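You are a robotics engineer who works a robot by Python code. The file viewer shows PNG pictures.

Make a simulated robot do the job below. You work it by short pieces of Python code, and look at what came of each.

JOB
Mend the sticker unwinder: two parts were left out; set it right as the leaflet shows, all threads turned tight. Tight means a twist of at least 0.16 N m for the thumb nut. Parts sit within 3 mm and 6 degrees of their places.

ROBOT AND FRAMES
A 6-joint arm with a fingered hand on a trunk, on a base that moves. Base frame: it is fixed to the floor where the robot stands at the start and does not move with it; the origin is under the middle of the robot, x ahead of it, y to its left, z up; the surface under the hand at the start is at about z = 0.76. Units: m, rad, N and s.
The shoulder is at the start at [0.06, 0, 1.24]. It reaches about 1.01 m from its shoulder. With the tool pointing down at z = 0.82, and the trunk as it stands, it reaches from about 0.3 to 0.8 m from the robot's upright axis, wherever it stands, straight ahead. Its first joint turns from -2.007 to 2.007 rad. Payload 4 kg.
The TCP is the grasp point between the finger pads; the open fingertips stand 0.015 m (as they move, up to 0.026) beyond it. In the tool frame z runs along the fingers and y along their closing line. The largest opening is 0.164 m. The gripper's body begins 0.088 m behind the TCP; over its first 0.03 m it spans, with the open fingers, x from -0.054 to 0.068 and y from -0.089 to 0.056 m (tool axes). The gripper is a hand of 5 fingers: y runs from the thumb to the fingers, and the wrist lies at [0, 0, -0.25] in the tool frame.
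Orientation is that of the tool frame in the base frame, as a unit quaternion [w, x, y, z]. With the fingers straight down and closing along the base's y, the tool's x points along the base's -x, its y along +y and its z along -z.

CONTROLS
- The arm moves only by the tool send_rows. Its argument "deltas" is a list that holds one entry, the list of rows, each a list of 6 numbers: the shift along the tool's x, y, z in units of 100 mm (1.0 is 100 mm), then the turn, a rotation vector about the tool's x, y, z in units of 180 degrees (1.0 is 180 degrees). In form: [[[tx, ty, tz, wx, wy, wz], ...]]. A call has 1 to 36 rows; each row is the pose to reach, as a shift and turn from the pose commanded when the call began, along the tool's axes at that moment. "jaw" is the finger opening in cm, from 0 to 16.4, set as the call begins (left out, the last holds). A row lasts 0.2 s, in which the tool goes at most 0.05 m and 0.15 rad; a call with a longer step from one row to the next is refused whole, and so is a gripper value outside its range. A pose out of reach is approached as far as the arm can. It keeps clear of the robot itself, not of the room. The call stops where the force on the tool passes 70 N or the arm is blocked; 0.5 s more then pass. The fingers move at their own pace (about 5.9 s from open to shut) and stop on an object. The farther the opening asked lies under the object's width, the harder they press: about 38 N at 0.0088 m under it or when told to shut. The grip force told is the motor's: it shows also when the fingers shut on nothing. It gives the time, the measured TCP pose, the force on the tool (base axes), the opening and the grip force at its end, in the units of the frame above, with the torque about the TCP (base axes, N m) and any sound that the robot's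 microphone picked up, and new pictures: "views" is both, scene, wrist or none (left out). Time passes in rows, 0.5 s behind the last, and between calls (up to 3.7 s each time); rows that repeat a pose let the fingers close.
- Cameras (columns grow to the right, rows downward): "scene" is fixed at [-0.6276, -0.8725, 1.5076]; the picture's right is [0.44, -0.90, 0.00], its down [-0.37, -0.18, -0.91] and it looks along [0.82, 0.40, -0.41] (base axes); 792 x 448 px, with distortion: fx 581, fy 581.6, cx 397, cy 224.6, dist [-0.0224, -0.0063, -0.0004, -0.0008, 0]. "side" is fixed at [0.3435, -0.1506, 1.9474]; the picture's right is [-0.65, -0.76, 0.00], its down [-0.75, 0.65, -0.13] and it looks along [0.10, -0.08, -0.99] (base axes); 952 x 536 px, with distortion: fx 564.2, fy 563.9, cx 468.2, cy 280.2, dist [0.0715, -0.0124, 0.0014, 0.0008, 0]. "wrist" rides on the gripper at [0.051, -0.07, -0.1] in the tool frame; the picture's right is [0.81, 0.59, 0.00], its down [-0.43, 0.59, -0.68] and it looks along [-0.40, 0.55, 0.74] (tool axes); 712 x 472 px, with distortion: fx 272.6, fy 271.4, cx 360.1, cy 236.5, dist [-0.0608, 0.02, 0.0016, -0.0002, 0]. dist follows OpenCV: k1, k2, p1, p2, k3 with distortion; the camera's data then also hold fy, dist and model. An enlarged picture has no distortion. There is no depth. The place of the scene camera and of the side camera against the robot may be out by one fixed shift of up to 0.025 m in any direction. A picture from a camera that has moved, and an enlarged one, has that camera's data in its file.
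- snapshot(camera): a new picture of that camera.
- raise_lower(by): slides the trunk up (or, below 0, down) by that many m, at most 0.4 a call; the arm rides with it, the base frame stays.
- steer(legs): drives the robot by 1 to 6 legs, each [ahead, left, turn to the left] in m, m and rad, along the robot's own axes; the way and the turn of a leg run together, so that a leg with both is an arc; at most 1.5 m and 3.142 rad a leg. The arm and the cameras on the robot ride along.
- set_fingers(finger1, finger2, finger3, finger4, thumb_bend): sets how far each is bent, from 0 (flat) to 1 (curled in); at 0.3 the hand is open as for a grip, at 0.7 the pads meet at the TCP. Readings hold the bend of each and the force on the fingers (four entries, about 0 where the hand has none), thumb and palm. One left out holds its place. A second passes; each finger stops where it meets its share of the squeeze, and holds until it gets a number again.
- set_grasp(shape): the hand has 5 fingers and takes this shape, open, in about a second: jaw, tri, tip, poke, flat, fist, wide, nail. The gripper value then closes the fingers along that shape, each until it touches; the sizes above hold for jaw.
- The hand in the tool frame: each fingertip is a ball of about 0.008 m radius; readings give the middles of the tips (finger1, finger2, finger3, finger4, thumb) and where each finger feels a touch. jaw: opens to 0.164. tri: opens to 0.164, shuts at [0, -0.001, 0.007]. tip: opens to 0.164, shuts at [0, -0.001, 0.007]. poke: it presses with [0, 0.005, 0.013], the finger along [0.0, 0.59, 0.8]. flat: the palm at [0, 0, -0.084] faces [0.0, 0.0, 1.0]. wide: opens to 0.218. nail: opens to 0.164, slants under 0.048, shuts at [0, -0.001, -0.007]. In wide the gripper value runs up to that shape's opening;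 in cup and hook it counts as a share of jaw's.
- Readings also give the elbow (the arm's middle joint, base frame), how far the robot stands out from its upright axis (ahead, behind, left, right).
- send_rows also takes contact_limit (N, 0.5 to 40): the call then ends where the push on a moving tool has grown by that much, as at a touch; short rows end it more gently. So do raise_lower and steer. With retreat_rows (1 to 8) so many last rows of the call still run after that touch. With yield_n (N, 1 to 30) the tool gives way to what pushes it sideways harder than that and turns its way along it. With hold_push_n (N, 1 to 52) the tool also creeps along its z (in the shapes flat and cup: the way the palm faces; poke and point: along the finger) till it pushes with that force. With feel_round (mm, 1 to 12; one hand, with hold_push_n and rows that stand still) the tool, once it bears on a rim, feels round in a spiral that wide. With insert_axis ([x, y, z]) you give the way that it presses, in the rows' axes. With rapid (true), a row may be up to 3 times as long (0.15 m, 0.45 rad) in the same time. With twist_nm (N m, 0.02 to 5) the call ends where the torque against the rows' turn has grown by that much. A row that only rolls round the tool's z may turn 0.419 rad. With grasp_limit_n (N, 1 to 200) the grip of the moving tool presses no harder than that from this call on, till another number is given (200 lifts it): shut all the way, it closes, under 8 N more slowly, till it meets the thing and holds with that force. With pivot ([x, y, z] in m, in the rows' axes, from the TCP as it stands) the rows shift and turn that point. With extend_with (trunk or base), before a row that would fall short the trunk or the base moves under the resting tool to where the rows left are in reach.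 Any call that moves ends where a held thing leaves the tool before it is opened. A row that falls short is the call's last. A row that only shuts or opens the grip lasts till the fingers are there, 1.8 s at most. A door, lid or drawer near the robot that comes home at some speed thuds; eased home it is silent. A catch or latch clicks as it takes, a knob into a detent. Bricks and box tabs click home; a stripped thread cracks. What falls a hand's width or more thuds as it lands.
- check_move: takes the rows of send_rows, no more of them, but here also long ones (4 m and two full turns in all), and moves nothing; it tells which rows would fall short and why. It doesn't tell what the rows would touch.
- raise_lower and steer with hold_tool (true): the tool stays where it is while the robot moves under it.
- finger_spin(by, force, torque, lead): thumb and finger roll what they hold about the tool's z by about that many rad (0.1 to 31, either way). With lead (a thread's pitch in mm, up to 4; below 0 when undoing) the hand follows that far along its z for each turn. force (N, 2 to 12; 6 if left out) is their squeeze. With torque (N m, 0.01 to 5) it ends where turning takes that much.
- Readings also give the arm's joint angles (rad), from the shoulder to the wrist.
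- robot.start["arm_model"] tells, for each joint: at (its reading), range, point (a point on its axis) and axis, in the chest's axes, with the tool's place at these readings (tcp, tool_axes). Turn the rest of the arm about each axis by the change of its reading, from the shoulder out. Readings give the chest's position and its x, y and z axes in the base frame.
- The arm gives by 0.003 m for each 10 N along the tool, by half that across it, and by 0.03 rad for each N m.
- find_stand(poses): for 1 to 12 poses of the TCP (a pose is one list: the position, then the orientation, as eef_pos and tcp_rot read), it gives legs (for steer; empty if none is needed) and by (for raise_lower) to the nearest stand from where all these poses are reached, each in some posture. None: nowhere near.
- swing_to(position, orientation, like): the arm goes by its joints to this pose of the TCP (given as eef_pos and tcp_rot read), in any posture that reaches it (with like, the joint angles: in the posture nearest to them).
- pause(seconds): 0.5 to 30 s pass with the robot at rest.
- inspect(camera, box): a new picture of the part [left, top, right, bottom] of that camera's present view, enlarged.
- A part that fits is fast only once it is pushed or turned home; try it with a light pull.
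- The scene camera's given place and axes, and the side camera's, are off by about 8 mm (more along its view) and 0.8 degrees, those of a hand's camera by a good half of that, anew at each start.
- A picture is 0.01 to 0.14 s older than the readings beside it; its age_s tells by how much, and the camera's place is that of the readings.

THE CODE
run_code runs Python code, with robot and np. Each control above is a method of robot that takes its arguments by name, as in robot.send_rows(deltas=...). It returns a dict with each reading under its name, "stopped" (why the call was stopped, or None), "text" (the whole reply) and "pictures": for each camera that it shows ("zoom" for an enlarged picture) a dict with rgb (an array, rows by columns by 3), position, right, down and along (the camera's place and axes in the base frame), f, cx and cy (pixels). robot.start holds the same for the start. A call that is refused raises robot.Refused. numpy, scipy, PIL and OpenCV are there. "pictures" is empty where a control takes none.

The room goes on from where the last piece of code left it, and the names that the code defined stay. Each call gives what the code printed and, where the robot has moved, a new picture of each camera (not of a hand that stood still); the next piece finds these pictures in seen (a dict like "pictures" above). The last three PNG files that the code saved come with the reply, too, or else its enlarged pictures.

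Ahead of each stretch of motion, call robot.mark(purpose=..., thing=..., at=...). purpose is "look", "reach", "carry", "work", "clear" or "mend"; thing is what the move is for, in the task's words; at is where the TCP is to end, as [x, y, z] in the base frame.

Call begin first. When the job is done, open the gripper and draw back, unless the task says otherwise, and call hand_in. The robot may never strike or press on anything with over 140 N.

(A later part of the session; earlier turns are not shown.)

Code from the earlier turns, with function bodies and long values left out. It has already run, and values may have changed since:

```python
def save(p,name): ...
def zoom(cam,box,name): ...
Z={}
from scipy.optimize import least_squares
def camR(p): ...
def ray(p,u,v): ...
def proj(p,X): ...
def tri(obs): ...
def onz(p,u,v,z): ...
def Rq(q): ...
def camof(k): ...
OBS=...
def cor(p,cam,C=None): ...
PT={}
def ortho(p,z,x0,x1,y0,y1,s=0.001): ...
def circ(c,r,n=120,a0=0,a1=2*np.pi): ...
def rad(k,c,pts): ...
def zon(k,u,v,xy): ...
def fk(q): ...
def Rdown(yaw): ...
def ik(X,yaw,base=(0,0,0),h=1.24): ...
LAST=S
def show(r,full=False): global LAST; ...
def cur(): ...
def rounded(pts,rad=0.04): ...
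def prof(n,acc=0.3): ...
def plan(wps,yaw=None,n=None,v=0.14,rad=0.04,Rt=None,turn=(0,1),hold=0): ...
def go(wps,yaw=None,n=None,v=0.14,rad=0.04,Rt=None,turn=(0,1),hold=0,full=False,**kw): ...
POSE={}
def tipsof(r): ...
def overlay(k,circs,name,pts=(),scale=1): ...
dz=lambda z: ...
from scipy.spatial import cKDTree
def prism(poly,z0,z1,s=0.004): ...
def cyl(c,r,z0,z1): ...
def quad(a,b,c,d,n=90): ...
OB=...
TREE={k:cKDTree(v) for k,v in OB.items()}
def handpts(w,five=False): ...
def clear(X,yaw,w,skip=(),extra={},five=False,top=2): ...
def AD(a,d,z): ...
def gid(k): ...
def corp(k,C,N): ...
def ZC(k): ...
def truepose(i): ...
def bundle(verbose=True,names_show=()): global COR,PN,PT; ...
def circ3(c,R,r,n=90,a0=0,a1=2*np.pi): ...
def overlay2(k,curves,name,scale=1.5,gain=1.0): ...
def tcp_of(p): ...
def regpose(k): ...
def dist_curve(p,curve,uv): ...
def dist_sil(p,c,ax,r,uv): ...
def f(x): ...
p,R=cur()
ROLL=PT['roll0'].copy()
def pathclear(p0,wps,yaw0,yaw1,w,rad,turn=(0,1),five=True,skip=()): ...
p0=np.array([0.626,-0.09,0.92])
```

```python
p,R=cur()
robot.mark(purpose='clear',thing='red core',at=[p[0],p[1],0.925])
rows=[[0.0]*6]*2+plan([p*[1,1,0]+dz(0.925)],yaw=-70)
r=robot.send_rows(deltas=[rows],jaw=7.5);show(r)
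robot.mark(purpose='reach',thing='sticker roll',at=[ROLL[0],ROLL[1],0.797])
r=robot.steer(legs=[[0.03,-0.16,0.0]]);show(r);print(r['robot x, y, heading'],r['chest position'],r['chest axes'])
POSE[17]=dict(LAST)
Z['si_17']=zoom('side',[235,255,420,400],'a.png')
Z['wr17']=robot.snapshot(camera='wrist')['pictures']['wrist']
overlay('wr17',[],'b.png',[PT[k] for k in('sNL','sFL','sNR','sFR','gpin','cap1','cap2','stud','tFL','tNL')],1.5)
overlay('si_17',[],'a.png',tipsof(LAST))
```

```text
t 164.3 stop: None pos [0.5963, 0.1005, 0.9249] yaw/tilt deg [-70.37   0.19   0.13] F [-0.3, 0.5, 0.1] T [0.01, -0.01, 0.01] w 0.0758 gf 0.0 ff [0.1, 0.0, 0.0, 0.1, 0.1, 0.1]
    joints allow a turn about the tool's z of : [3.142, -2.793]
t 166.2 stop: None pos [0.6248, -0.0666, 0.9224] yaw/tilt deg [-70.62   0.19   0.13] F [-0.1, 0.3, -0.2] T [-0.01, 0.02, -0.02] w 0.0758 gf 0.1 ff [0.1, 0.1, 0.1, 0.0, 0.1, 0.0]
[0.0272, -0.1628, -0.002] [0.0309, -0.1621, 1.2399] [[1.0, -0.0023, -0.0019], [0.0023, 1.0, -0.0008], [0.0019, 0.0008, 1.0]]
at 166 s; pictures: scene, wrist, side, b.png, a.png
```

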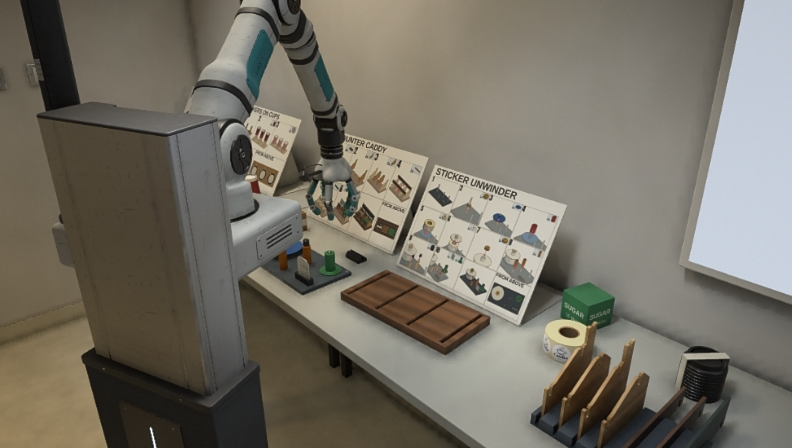

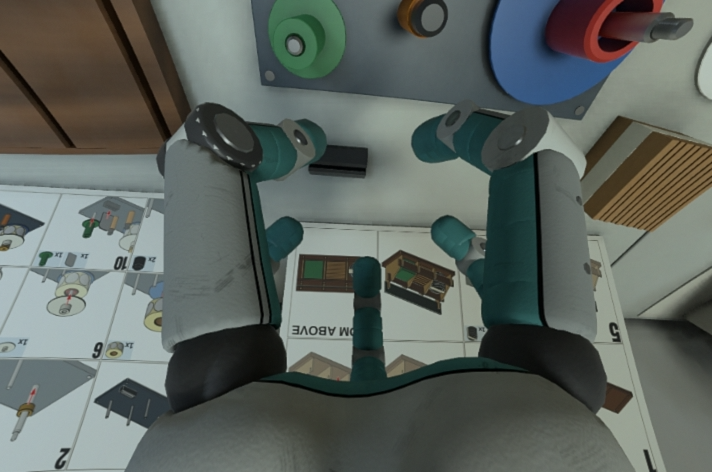

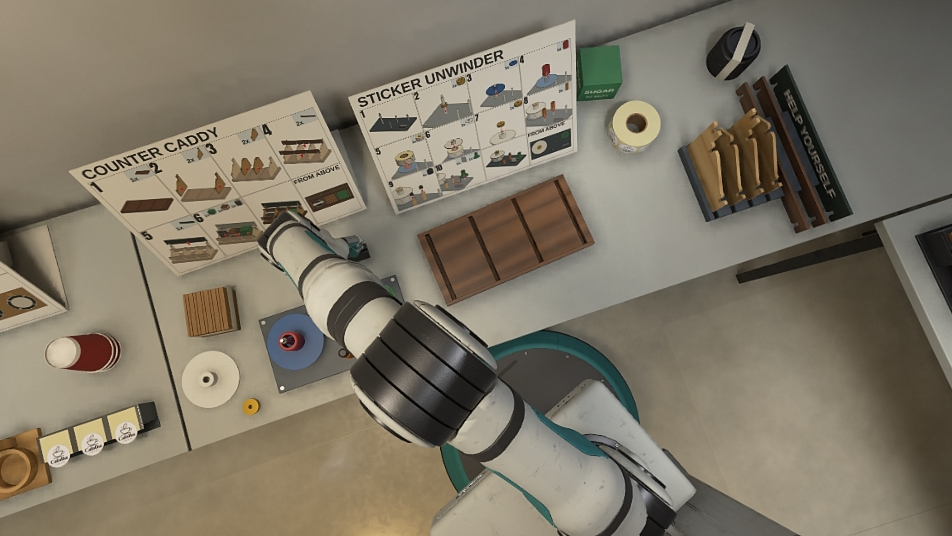

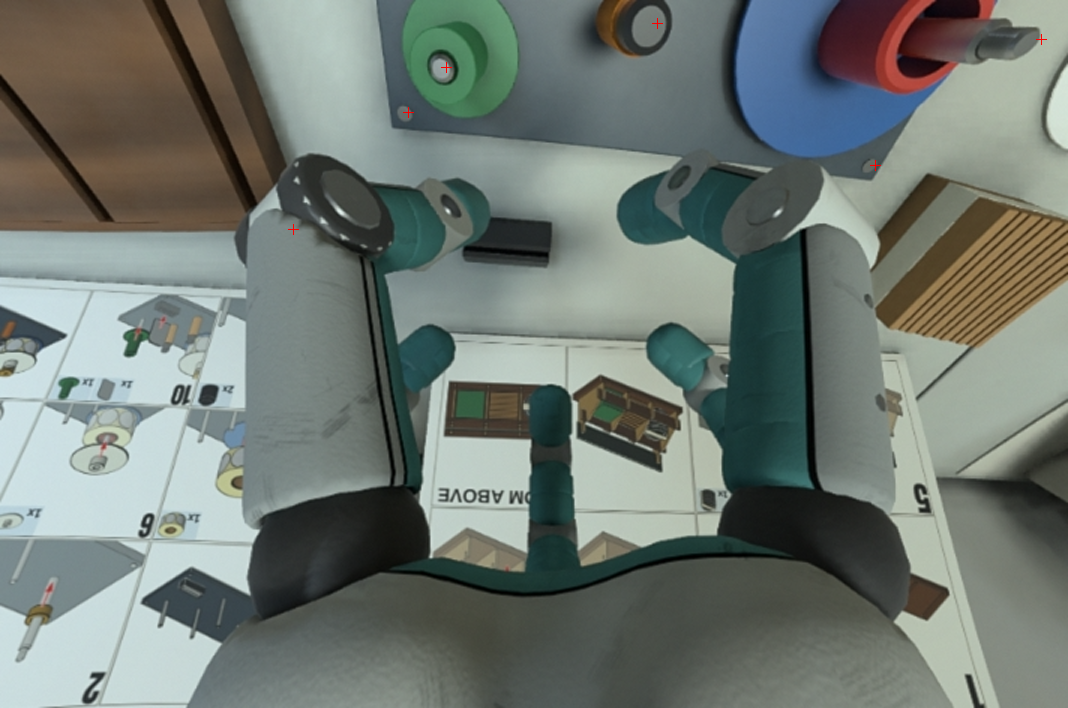

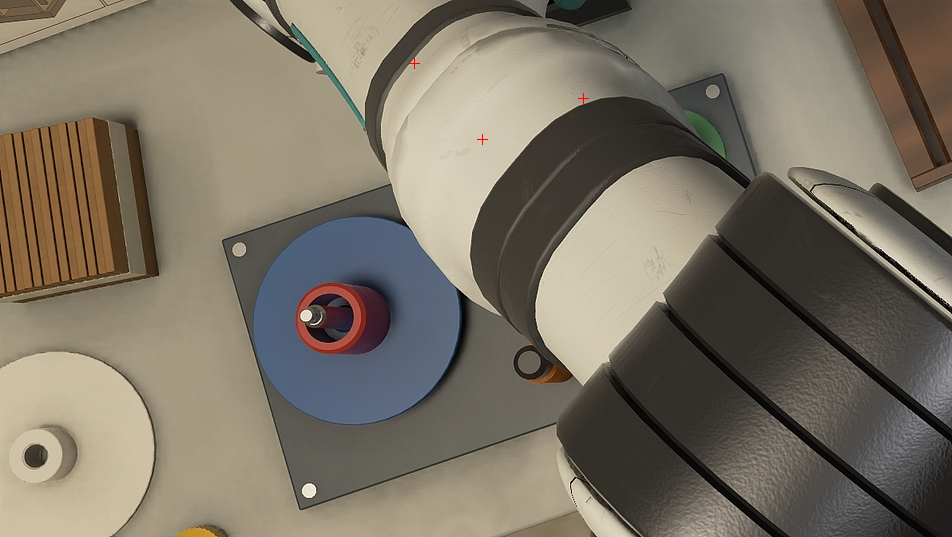

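```python
r=go([[0.45,-0.56,0.96],ROLL*[1,1,0]+dz(0.96),ROLL*[1,1,0]+dz(0.84)],yaw=-104,rad=[0.15,0.05],turn=(0,0.7),n=29,jaw=11.8)
POSE[18]=dict(LAST);print(r['fingertips'],r['joint angles'],r['trunk travel left (down, up)'])
Z['wr18']=zoom('wrist',[220,60,520,280],'a.png');regpose('wr18')
overlay('wr18',[(ROLL,0.05),(ROLL,0.0198),(ROLL,0.0224),(ROLL+dz(-0.047),0.05)],'a.png',tipsof(LAST),1.5)
Z['sc_18']=zoom('scene',[505,255,635,370],'b.png')
```

```text
t 173.0 stop: None pos [0.4833, -0.7348, 0.8411] yaw/tilt deg [-103.81    0.     -0.  ] F [-0.1, -0.7, 0.3] T [-0.01, 0.0, 0.0] w 0.1147 gf 0.0 ff [0.0, 0.0, 0.1, 0.0, 0.0, 0.0]
    joints allow a turn about the tool's z of : [3.665, -2.269]
[[0.0628, -0.0198, 0.007], [0.0382, 0.0541, 0.0072], [-0.0388, 0.0542, 0.0058], [-0.0632, -0.02, 0.0076], [0.0002, -0.0672, 0.0061]] [0.965, 1.26, 0.0, 0.972, 0.002, 0.908, -0.728] [-0.768, 0.222]
at 173 s; pictures: scene, wrist, side, a.png, b.png
```

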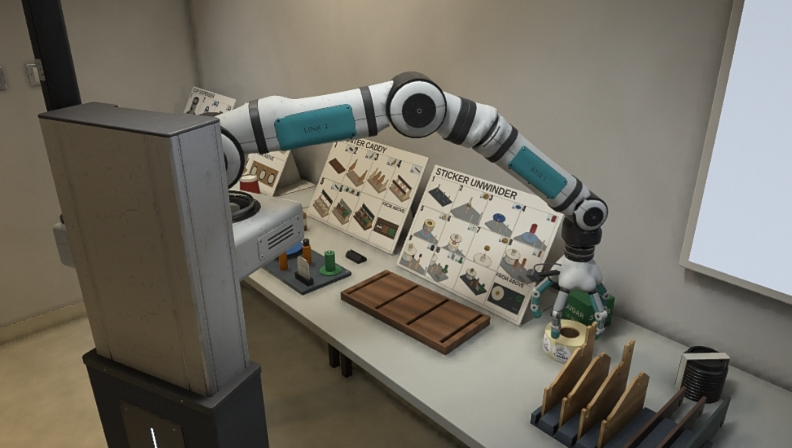

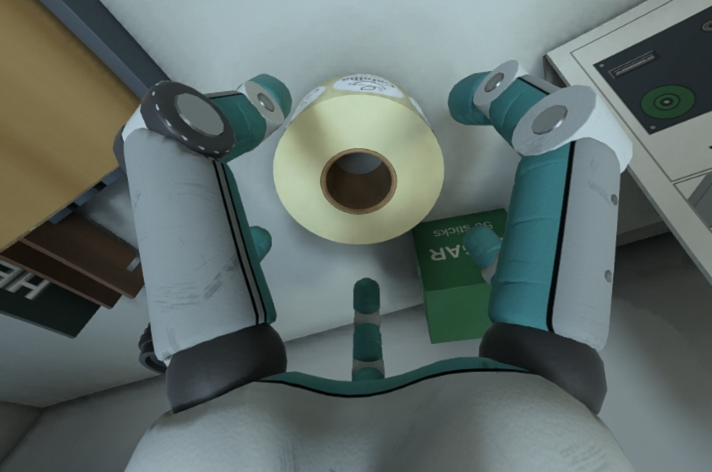

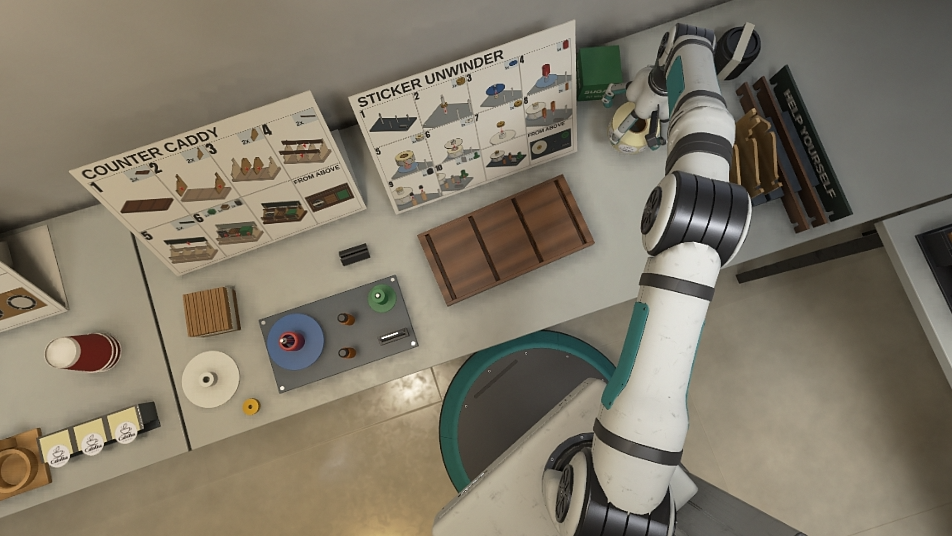

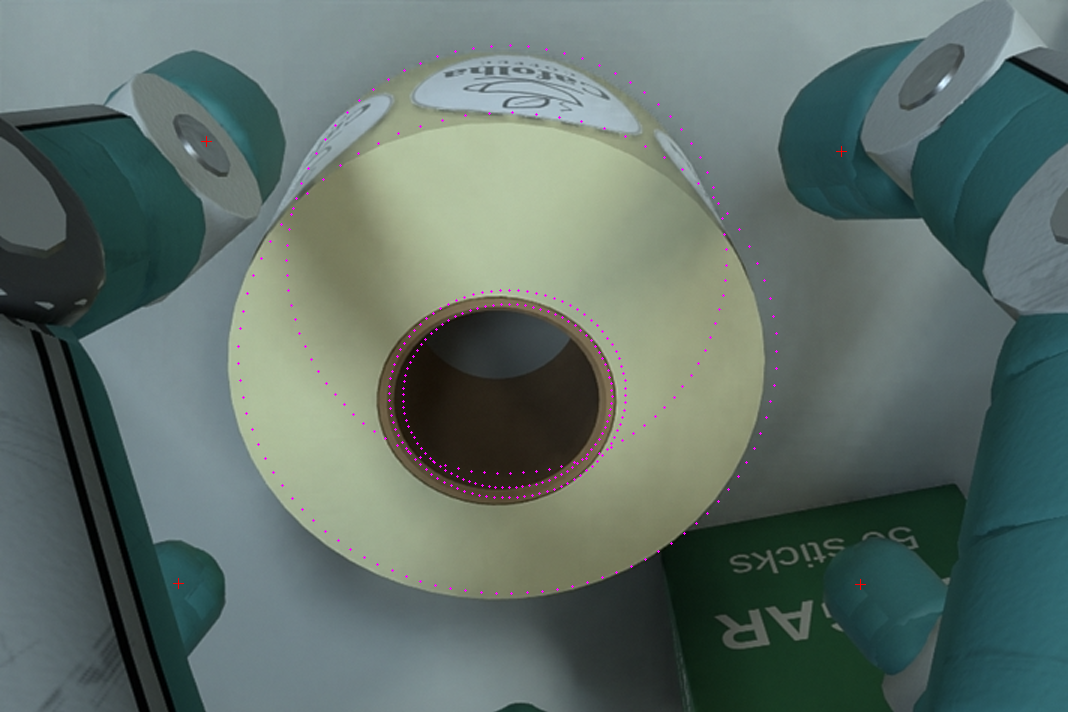

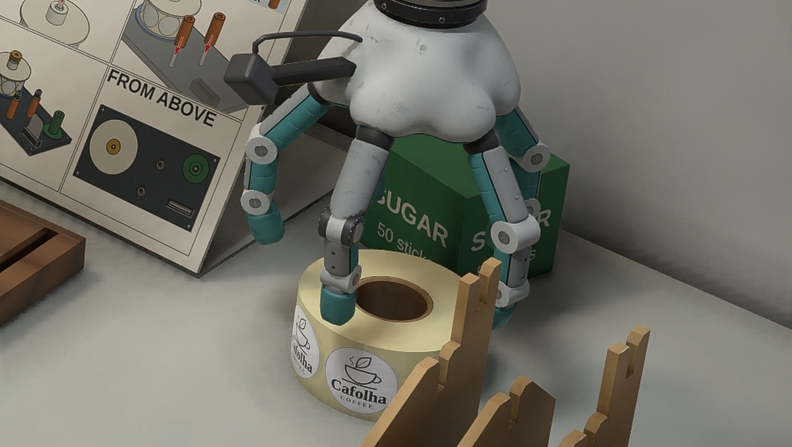

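```python
def fitcirc(k,sets,c0,zsig=0.001):
    p=ZC(k)
    def f(x):
        r=[]
        for rr,dzz,uv in sets: r+=dist_curve(p,circ(x+dz(dzz),rr,720),uv)
        return np.r_[np.array(r)/0.0003,(x[2]-c0[2])/zsig]
    s=least_squares(f,np.array(c0,float));return s.x,s.fun.round(1)
u15=lambda L:(np.array(L,float)+0.5)/1.5-0.5
c,e=fitcirc('wr18',[(0.05,0,u15([(228.5,360),(765,360),(497,124),(497,599)])),(0.0224,0,u15([(377,400),(616,400),(497,296),(497,505)]))],ROLL)
t,_=truepose(18);print(c,e,c-t)
off=np.clip((c-t)*[1,1,0],-0.006,0.006)+dz(c[2]-0.010-t[2])
p,R=cur();print(off)
robot.mark(purpose='reach',thing='sticker roll',at=list(map(float,p+off)))
r=go([p+off*[1,1,0.4],p+off],n=6,rad=0.015,jaw=11.2)
Z['wr19']=zoom('wrist',[220,60,520,280],'a.png');regpose('wr19')
t,R_=truepose(19);overlay('wr19',[(t+dz(0.01),0.05),(t+dz(0.01),0.0224)],'a.png',(),1.5)
r=robot.send_rows(deltas=[[[0.0]*6]*3],jaw=0,grasp_limit_n=14);show(r)
POSE[20]=dict(LAST);print(r['fingertips'])
Z['wr20']=zoom('wrist',[220,60,520,280],'b.png');regpose('wr20')
t,R_=truepose(20);overlay('wr20',[(t+dz(0.01),0.05),(t+dz(0.01),0.0224)],'b.png',(),1.5)
Z['sc_20']=zoom('scene',[505,265,635,375],'c.png')
```

```text
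[ 0.4805 -0.7379  0.8075] [ 0.2 -0.   0.7  0.  -1.  -0.7 -1.2 -0.7  0.7] [-0.0029 -0.004  -0.0352]
[-0.0029 -0.004  -0.0452]
t 174.6 stop: None pos [0.4791, -0.739, 0.7961] yaw/tilt deg [-103.81    0.07    0.09] F [-0.2, 1.0, 0.5] T [0.01, -0.01, 0.01] w 0.1115 gf 0.0 ff [0.0, 0.0, 0.1, 0.2, 0.0, 0.1]
    joints allow a turn about the tool's z of : [3.665, -2.269]
t 176.2 stop: None pos [0.4792, -0.739, 0.7957] yaw/tilt deg [-103.81    0.07    0.09] F [-0.9, -0.6, -0.7] T [0.02, -0.02, 0.01] w 0.0938 gf 14.0 ff [12.0, 11.4, 11.8, 12.0, 12.0, 0.1]
    mean force : [-0.39, -0.26, 0.23]
    touch : [[0.0474, -0.015, 0.0064], [0.0291, 0.0382, 0.0069], [-0.0293, 0.0387, 0.0061], [-0.0465, -0.0159, 0.0053], [0.0014, -0.0508, 0.0054]]
    joints allow a turn about the tool's z of : [3.665, -2.269]
[[0.0518, -0.0177, 0.0061], [0.0306, 0.0433, 0.0062], [-0.0321, 0.043, 0.0054], [-0.0526, -0.0177, 0.0066], [0.0006, -0.0554, 0.0065]]
at 176 s; pictures: scene, wrist, side, a.png, b.png, c.png
```

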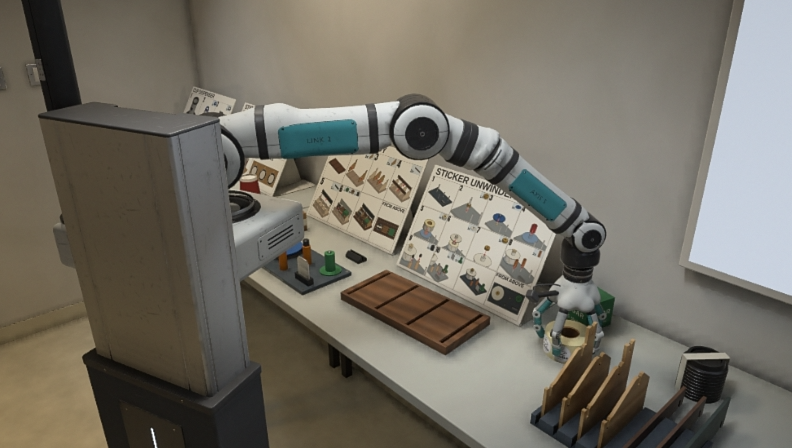

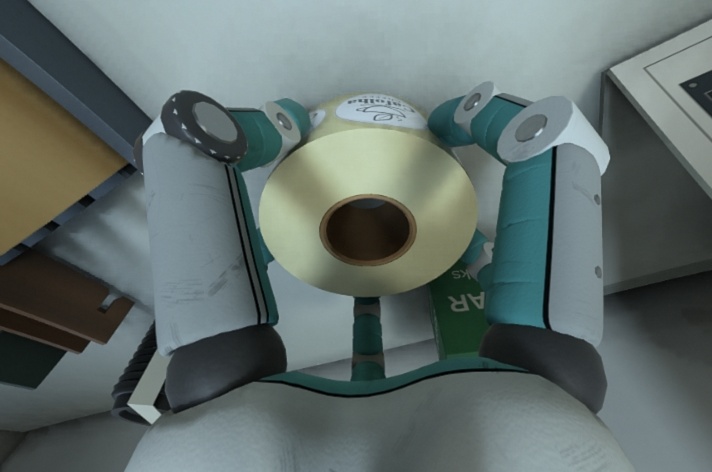

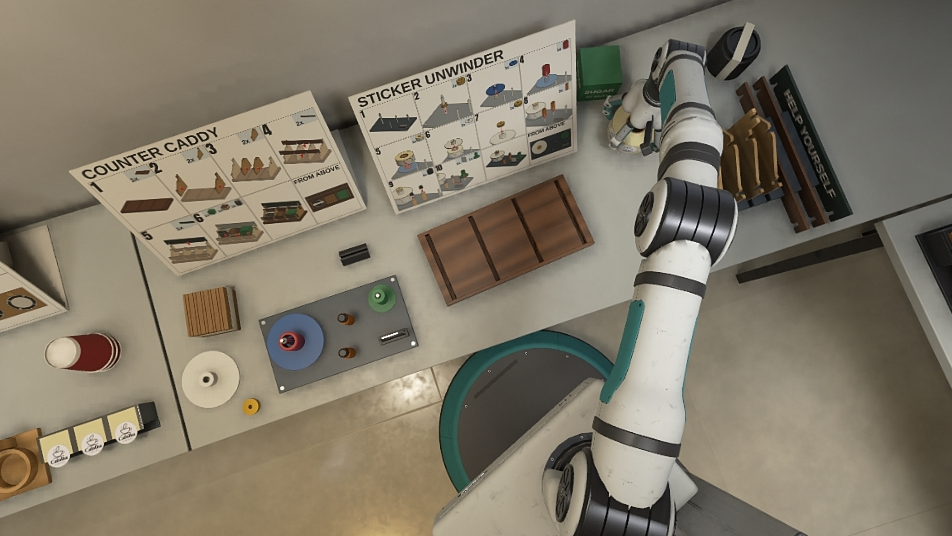

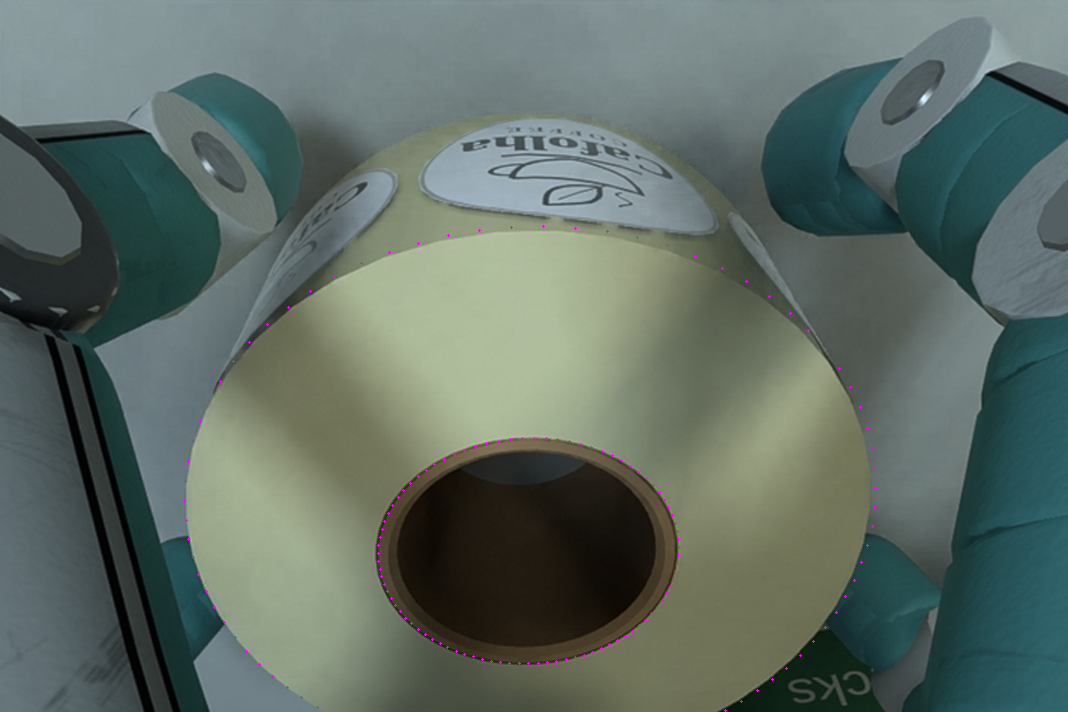

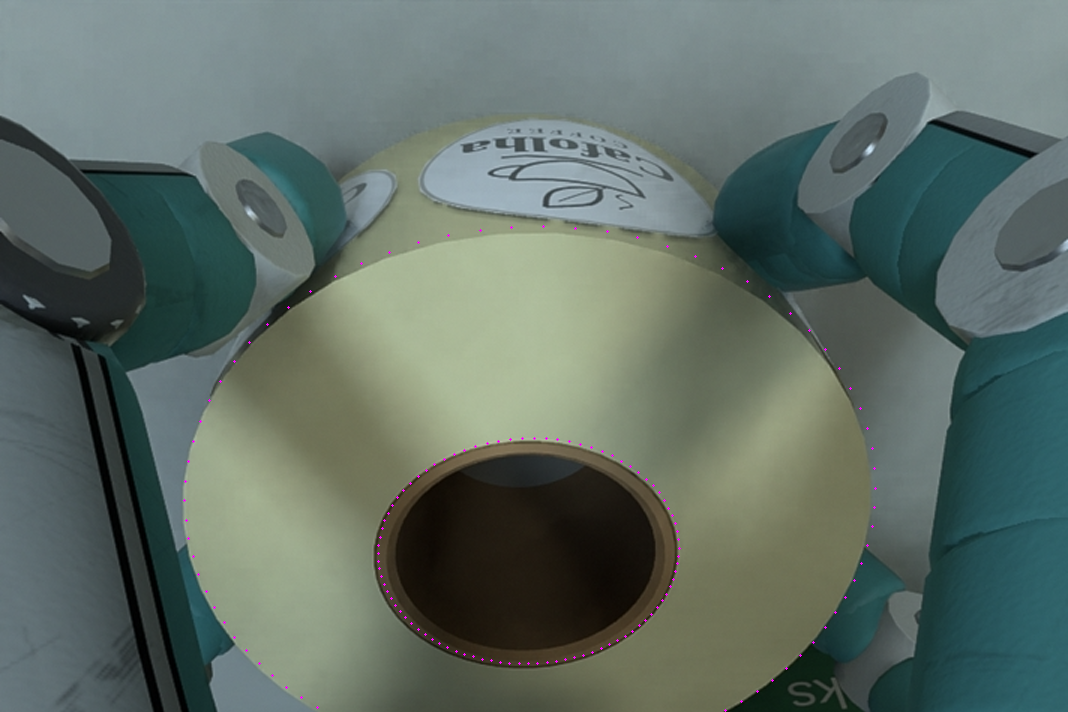

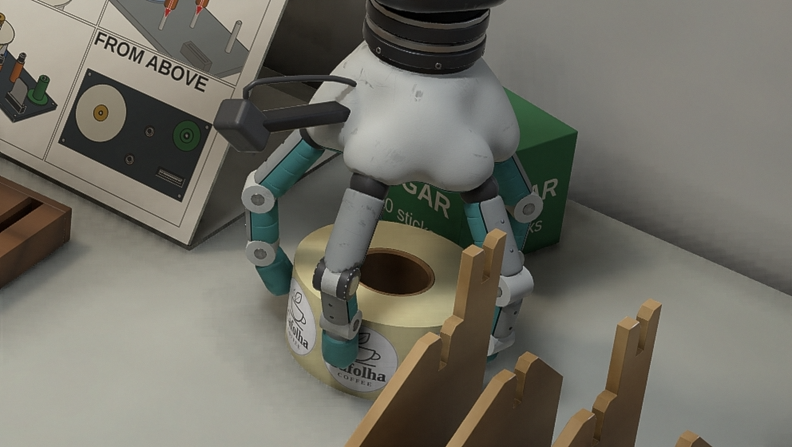

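```python
A=PT['stud'].copy()
p,R=cur()
wps=[p*[1,1,0]+dz(0.945),[0.45,-0.56,0.945],[A[0]+0.03,A[1]-0.162,0.932]]
print(pathclear(p,wps,-104,-104,0.1,[0.06,0.15]))
robot.mark(purpose='carry',thing='sticker roll',at=[A[0],A[1],0.822])
r=go(wps,yaw=-104,rad=[0.06,0.15],n=31)
assert r['stopped'] is None and r['width']>0.085
r=robot.steer(legs=[[-0.03,0.16,0.0]]);show(r);print(r['robot x, y, heading'],r['chest position'])
POSE[21]=dict(LAST)
Z['wr21']=zoom('wrist',[220,60,520,280],'a.png');regpose('wr21')
t,R_=truepose(21);overlay('wr21',[(t+dz(0.01),0.05),(t+dz(0.01),0.0224)],'a.png',(),1.5)
Z['sc_21']=zoom('scene',[245,185,320,258],'b.png')
Z['si_21']=zoom('side',[215,290,365,400],'c.png')
```

```text
[(28, 'sugar', np.float64(0.0)), (30, 'sugar', np.float64(0.02)), (33, 'sugar', np.float64(0.04)), (37, 'sugar', np.float64(0.06))]
t 183.5 stop: None pos [0.6287, -0.0625, 0.9325] yaw/tilt deg [-103.81    0.09   -0.07] F [-0.9, -1.1, -3.0] T [0.0, 0.0, 0.0] w 0.0939 gf 14.1 ff [13.1, 11.3, 11.5, 13.1, 14.2, 0.2]
    touch : [[0.0473, -0.0168, 0.0064], [0.0294, 0.0391, 0.0064], [-0.0285, 0.0381, 0.0057], [-0.0464, -0.0157, 0.006], [0.0015, -0.0505, 0.0058]]
    joints allow a turn about the tool's z of : [2.443, -3.316]
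t 185.2 stop: None pos [0.5996, 0.0982, 0.9333] yaw/tilt deg [-103.65    0.     -0.  ] F [0.1, -0.6, -2.8] T [0.0, 0.0, 0.02] w 0.0938 gf 14.2 ff [13.7, 11.4, 11.4, 13.3, 14.6, 0.0]
    touch : [[0.0473, -0.0174, 0.0055], [0.029, 0.0381, 0.0063], [-0.0289, 0.0381, 0.0065], [-0.047, -0.0157, 0.0054], [0.0005, -0.0511, 0.0055]]
[0.0013, -0.0045, -0.001] [0.0025, -0.0034, 1.2393]
at 185 s; pictures: scene, wrist, side, a.png, b.png, c.png
```

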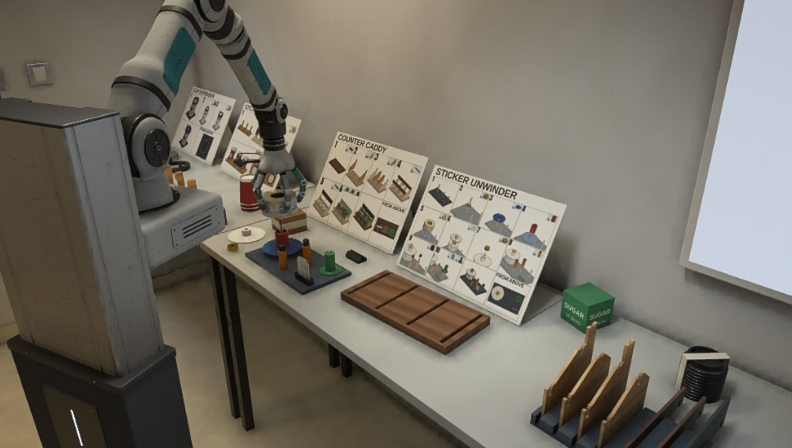

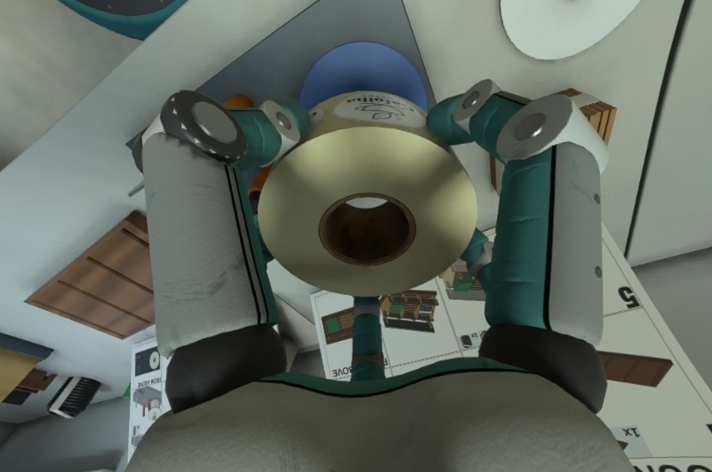

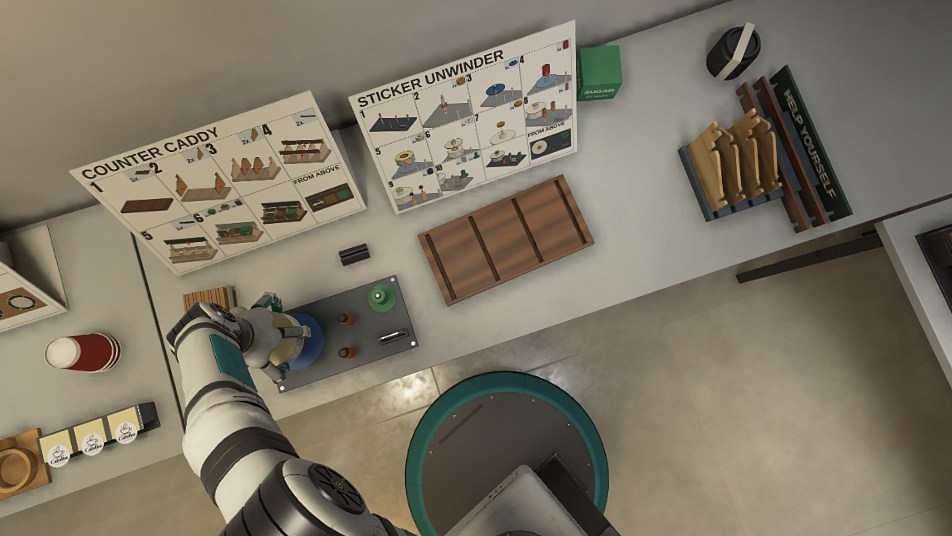

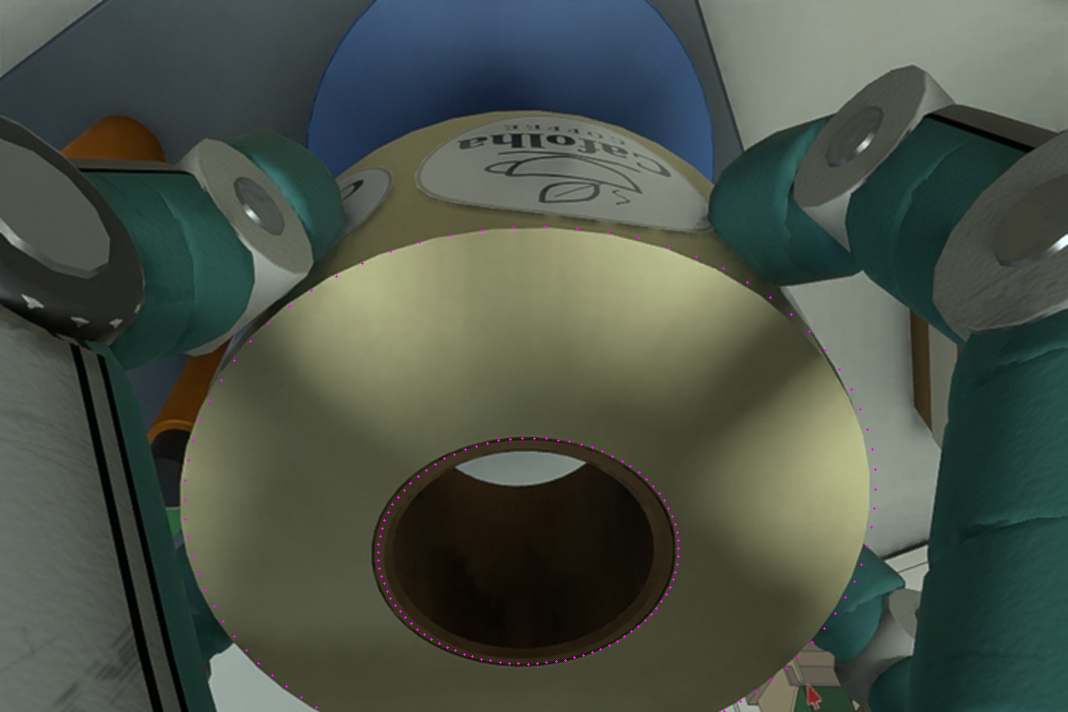

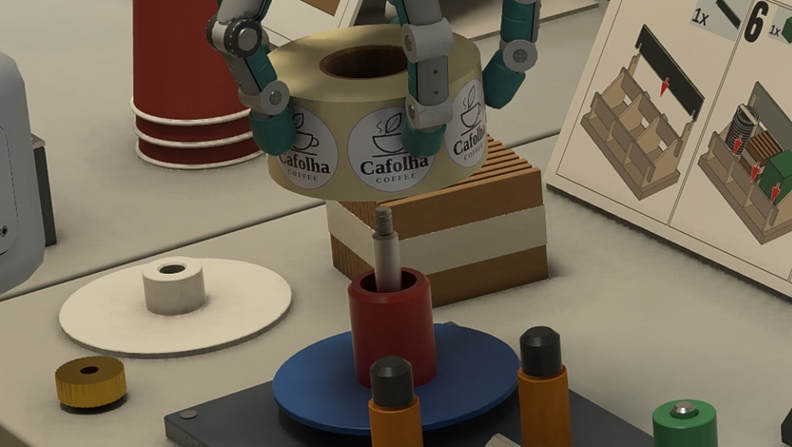

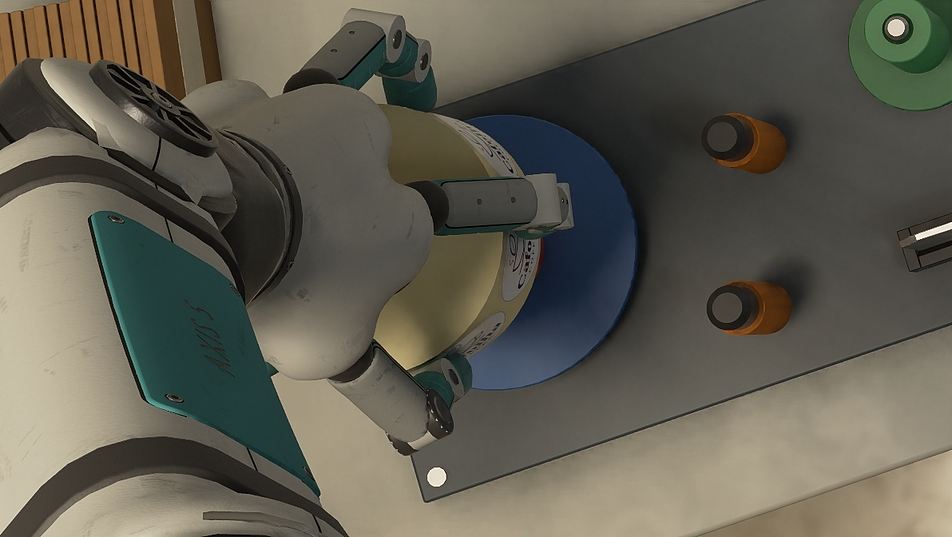

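```python
t,R_=truepose(21)
c,e=fitcirc('wr21',[(0.05,0,u15([(180,500),(869,495),(525,228)])),(0.0225,0,u15([(372,552),(676,552),(524,436),(524,666)]))],t+dz(0.0105));print('roll by wrist',c,e,c-t)
b,e=fitcirc('wr21',[(0.0575,0,u15([(307,140),(714,165),(375,2),(645,2),(322,70),(697,68)]))],PT['bhub']*[1,1,0]+dz(0.785));print('blue by wrist',b,e)
pr=proj(ZC('sc_21'),c)[0];print('scene px of roll top',pr,'seen (367,60)')
redc=tri([(ZC('sc_21'),388.5,280),(ZC('si_17'),331,317)]);print('red top',redc)
ps=ZC('sc_21');o,d=ray(ps,367,60);nl=np.array([-d[1],d[0],0])/np.hypot(d[0],d[1]);o2,d2=ray(ps,388.5,280)
lat_s=np.dot(o+d*np.linalg.norm(c-o)-(o2+d2*np.linalg.norm(redc[0]-o2)),nl)
nw=np.array(ZC('wr21')['right']);lat_w=np.dot(c-b,nw);print(nl,lat_s,nw,lat_w)
D=np.linalg.solve(np.array([nl[:2],nw[:2]]),[lat_s,lat_w]);print('offset',D,'by wrist only',c-b)
assert np.linalg.norm(D)<0.008
p,R=cur();off=np.r_[-D,0]
r=go([p+off+dz(-0.02),p+off+dz(-0.058)],n=7,rad=0.02)
POSE[22]=dict(LAST)
Z['wr22']=zoom('wrist',[220,40,520,300],'a.png');regpose('wr22')
Z['sc_22']=zoom('scene',[252,205,312,258],'b.png')
```

```text
roll by wrist [0.5976 0.0996 0.9435] [ 0.2  0.7  0.3 -0.3 -0.7 -1.  -0.6 -0.4] [-0.0005 -0.0005  0.0101]
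blue by wrist [0.5958 0.1001 0.7866] [ 0.2 -0.6  1.2  1.9 -2.6 -2.2  1.6]
scene px of roll top [372.5446  63.1361] seen (367,60)
red top (array([0.5957, 0.0998, 0.8359]), [0.0002, 0.0002])
[-0.6201  0.7846  0.    ] 0.0008188053627142491 [ 0.7622  0.6474 -0.0004] 0.0009700791431709991
offset [0.0002 0.0012] by wrist only [ 0.0018 -0.0005  0.1569]
t 187.0 stop: None pos [0.5961, 0.0979, 0.8748] yaw/tilt deg [-103.65   -0.07   -0.09] F [-0.3, 0.5, -3.4] T [-0.01, -0.01, 0.02] w 0.0938 gf 14.2 ff [13.7, 11.3, 11.3, 13.2, 14.7, 0.0]
    touch : [[0.0471, -0.017, 0.0059], [0.0295, 0.0376, 0.0061], [-0.0286, 0.0378, 0.0064], [-0.0474, -0.0164, 0.0066], [0.0007, -0.0504, 0.0059]]
    joints allow a turn about the tool's z of : [2.443, -3.316]
at 187 s; pictures: scene, wrist, side, a.png, b.png
```

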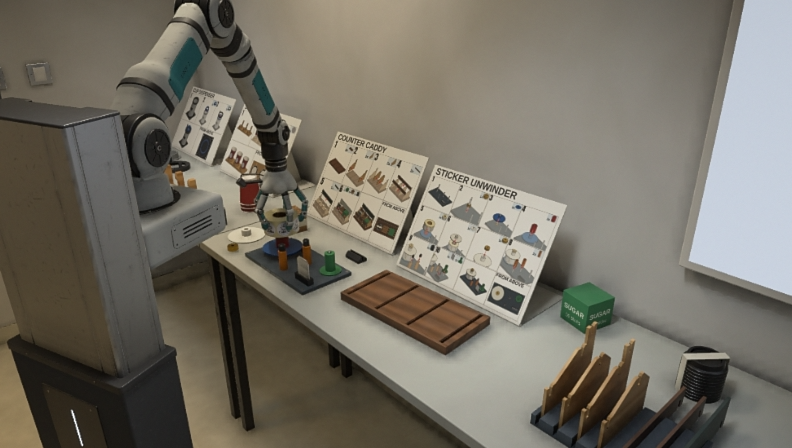

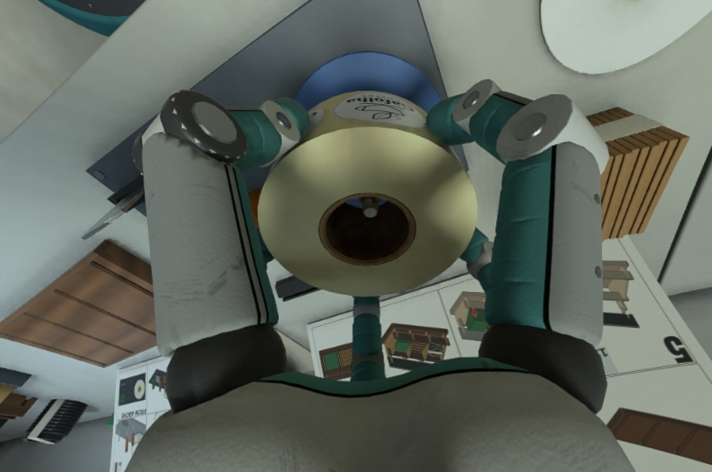

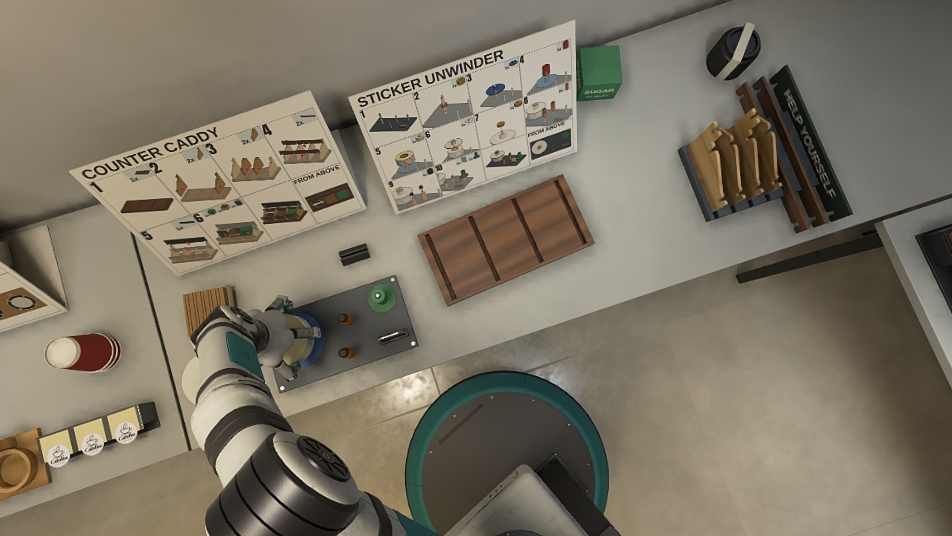

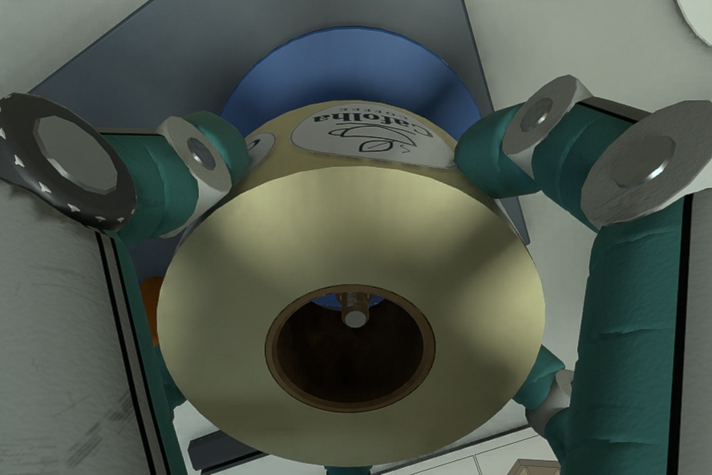

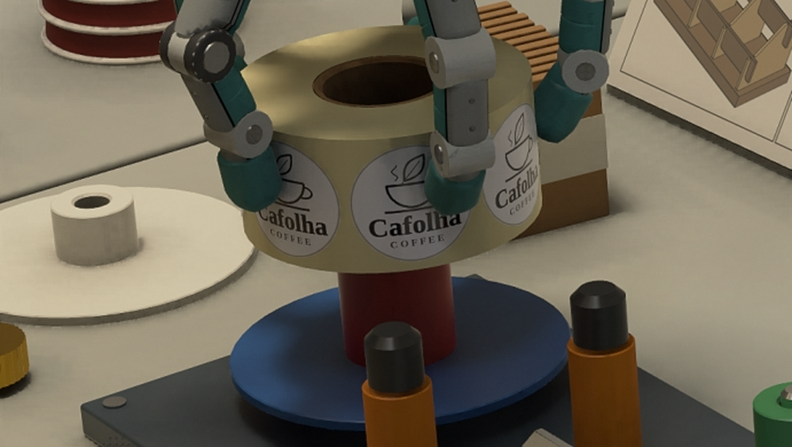

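```python
p,R=cur();off=np.array([0.0008,0.0013,0])
r=go([p+off+dz(-0.003),p+off+dz(-0.056)],n=10,rad=0.003,contact_limit=6)
POSE[23]=dict(LAST)
Z['wr23']=zoom('wrist',[220,40,520,340],'a.png');regpose('wr23')
Z['sc_23']=zoom('scene',[252,205,312,258],'b.png')
```

```text
t 190.1 stop: stopped in row 10: the force on the tool changed by as much as was asked; the commanded pose now lies on the row's line, as far along as the tool got pos [0.5994, 0.1015, 0.8239] yaw/tilt deg [-103.65    0.02   -0.16] F [0.1, -0.2, -1.5] T [-0.01, -0.02, 0.01] w 0.0943 gf 14.2 ff [14.2, 11.0, 11.5, 13.9, 14.7, 0.0]
    touch : [[0.0467, -0.0169, 0.006], [0.0297, 0.0382, 0.0058], [-0.029, 0.0379, 0.0062], [-0.0468, -0.017, 0.0055], [0.0009, -0.0518, 0.0059]]
    joints allow a turn about the tool's z of : [2.443, -3.316]
    stopped in row 10 : the force on the tool changed by as much as was asked; the commanded pose now lies on the row's line, as far along as the tool got
at 190 s; pictures: scene, wrist, side, a.png, b.png
```

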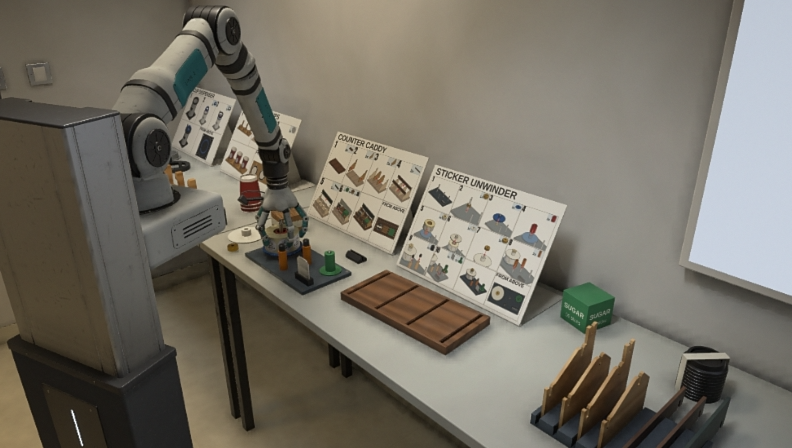

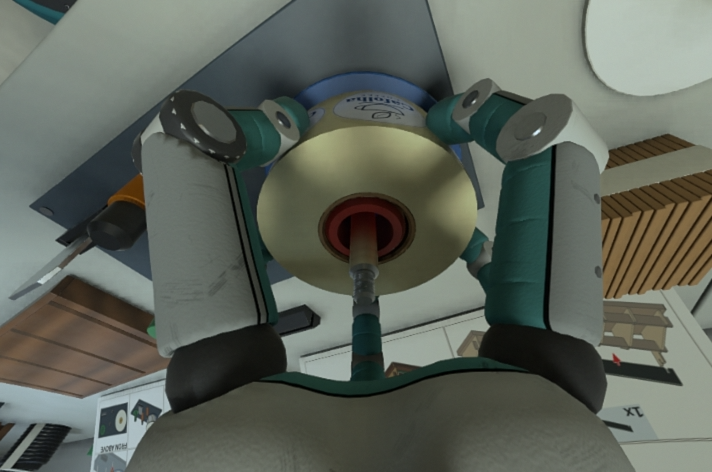

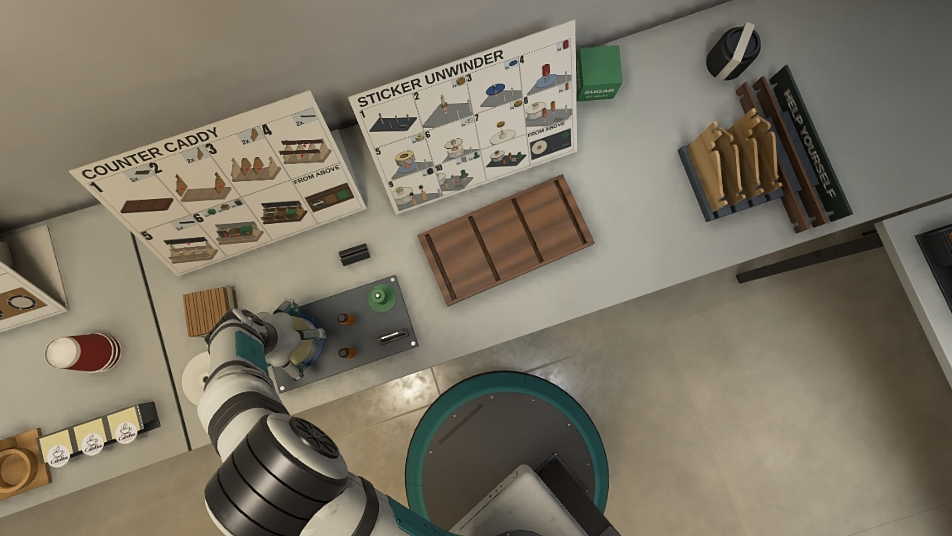

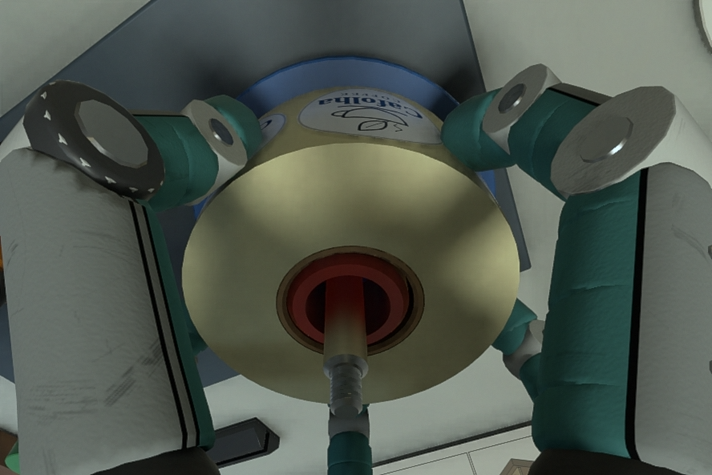

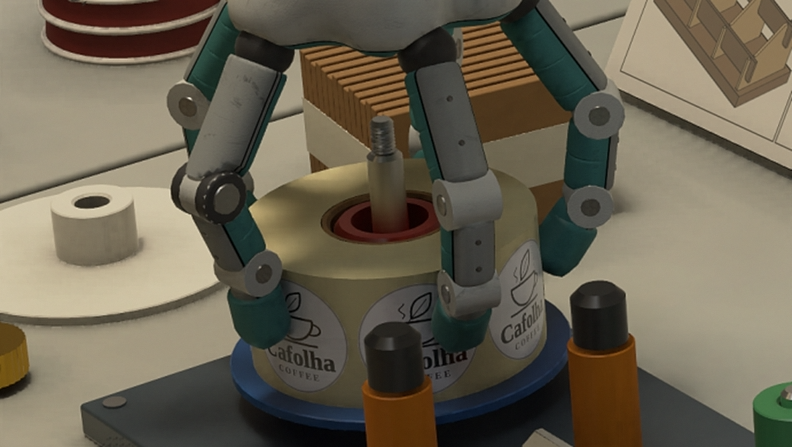

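```python
p,R=cur()
OB['roll']=cyl(A,0.05,0.785,0.836);TREE['roll']=cKDTree(OB['roll'])
robot.mark(purpose='clear',thing='sticker roll',at=[p[0],p[1],0.862])
rows=[[0.0]*6]*3+plan([p+dz(0.038)],n=4)
r=robot.send_rows(deltas=[rows],jaw=11.2);show(r)
Z['wr24']=zoom('wrist',[220,40,520,340],'c.png');regpose('wr24')
G=PT['discT'].copy();G[2]=0.7835
robot.mark(purpose='reach',thing='white disc',at=list(map(float,G)))
p,R=cur()
wps=[p*[1,1,0]+dz(0.92),G*[1,1,0]+dz(0.90),G]
print(pathclear(p,wps,-104,-110,0.06,[0.03,0.06],skip=('roll',)))
r=go(wps,yaw=-110,rad=[0.03,0.06],n=17,jaw=4.3)
POSE[25]=dict(LAST)
Z['wr25']=zoom('wrist',[270,140,470,300],'a.png');regpose('wr25')
Z['sc_25']=zoom('scene',[215,200,325,262],'b.png')
```

```text
t 193.0 stop: None pos [0.5986, 0.0996, 0.8625] yaw/tilt deg [-103.65   -0.07   -0.09] F [-0.3, -0.5, 0.8] T [-0.01, 0.02, 0.01] w 0.1116 gf 0.1 ff [0.0, 0.1, 0.0, 0.0, 0.0, 0.0]
    joints allow a turn about the tool's z of : [2.443, -3.316]
[(13, 'block', np.float64(1.0)), (14, 'post', np.float64(0.0)), (14, 'post', np.float64(0.02)), (14, 'post', np.float64(0.04))]
t 196.6 stop: None pos [0.6578, 0.2857, 0.7805] yaw/tilt deg [-109.7    -0.2    -0.28] F [-0.3, 0.2, 1.0] T [-0.01, -0.01, -0.02] w 0.0431 gf 0.0 ff [0.1, 0.1, 0.1, 0.0, 0.1, 0.1]
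    joints allow a turn about the tool's z of : [2.094, -3.665]
at 197 s; pictures: scene, wrist, side, c.png, a.png, b.png
```

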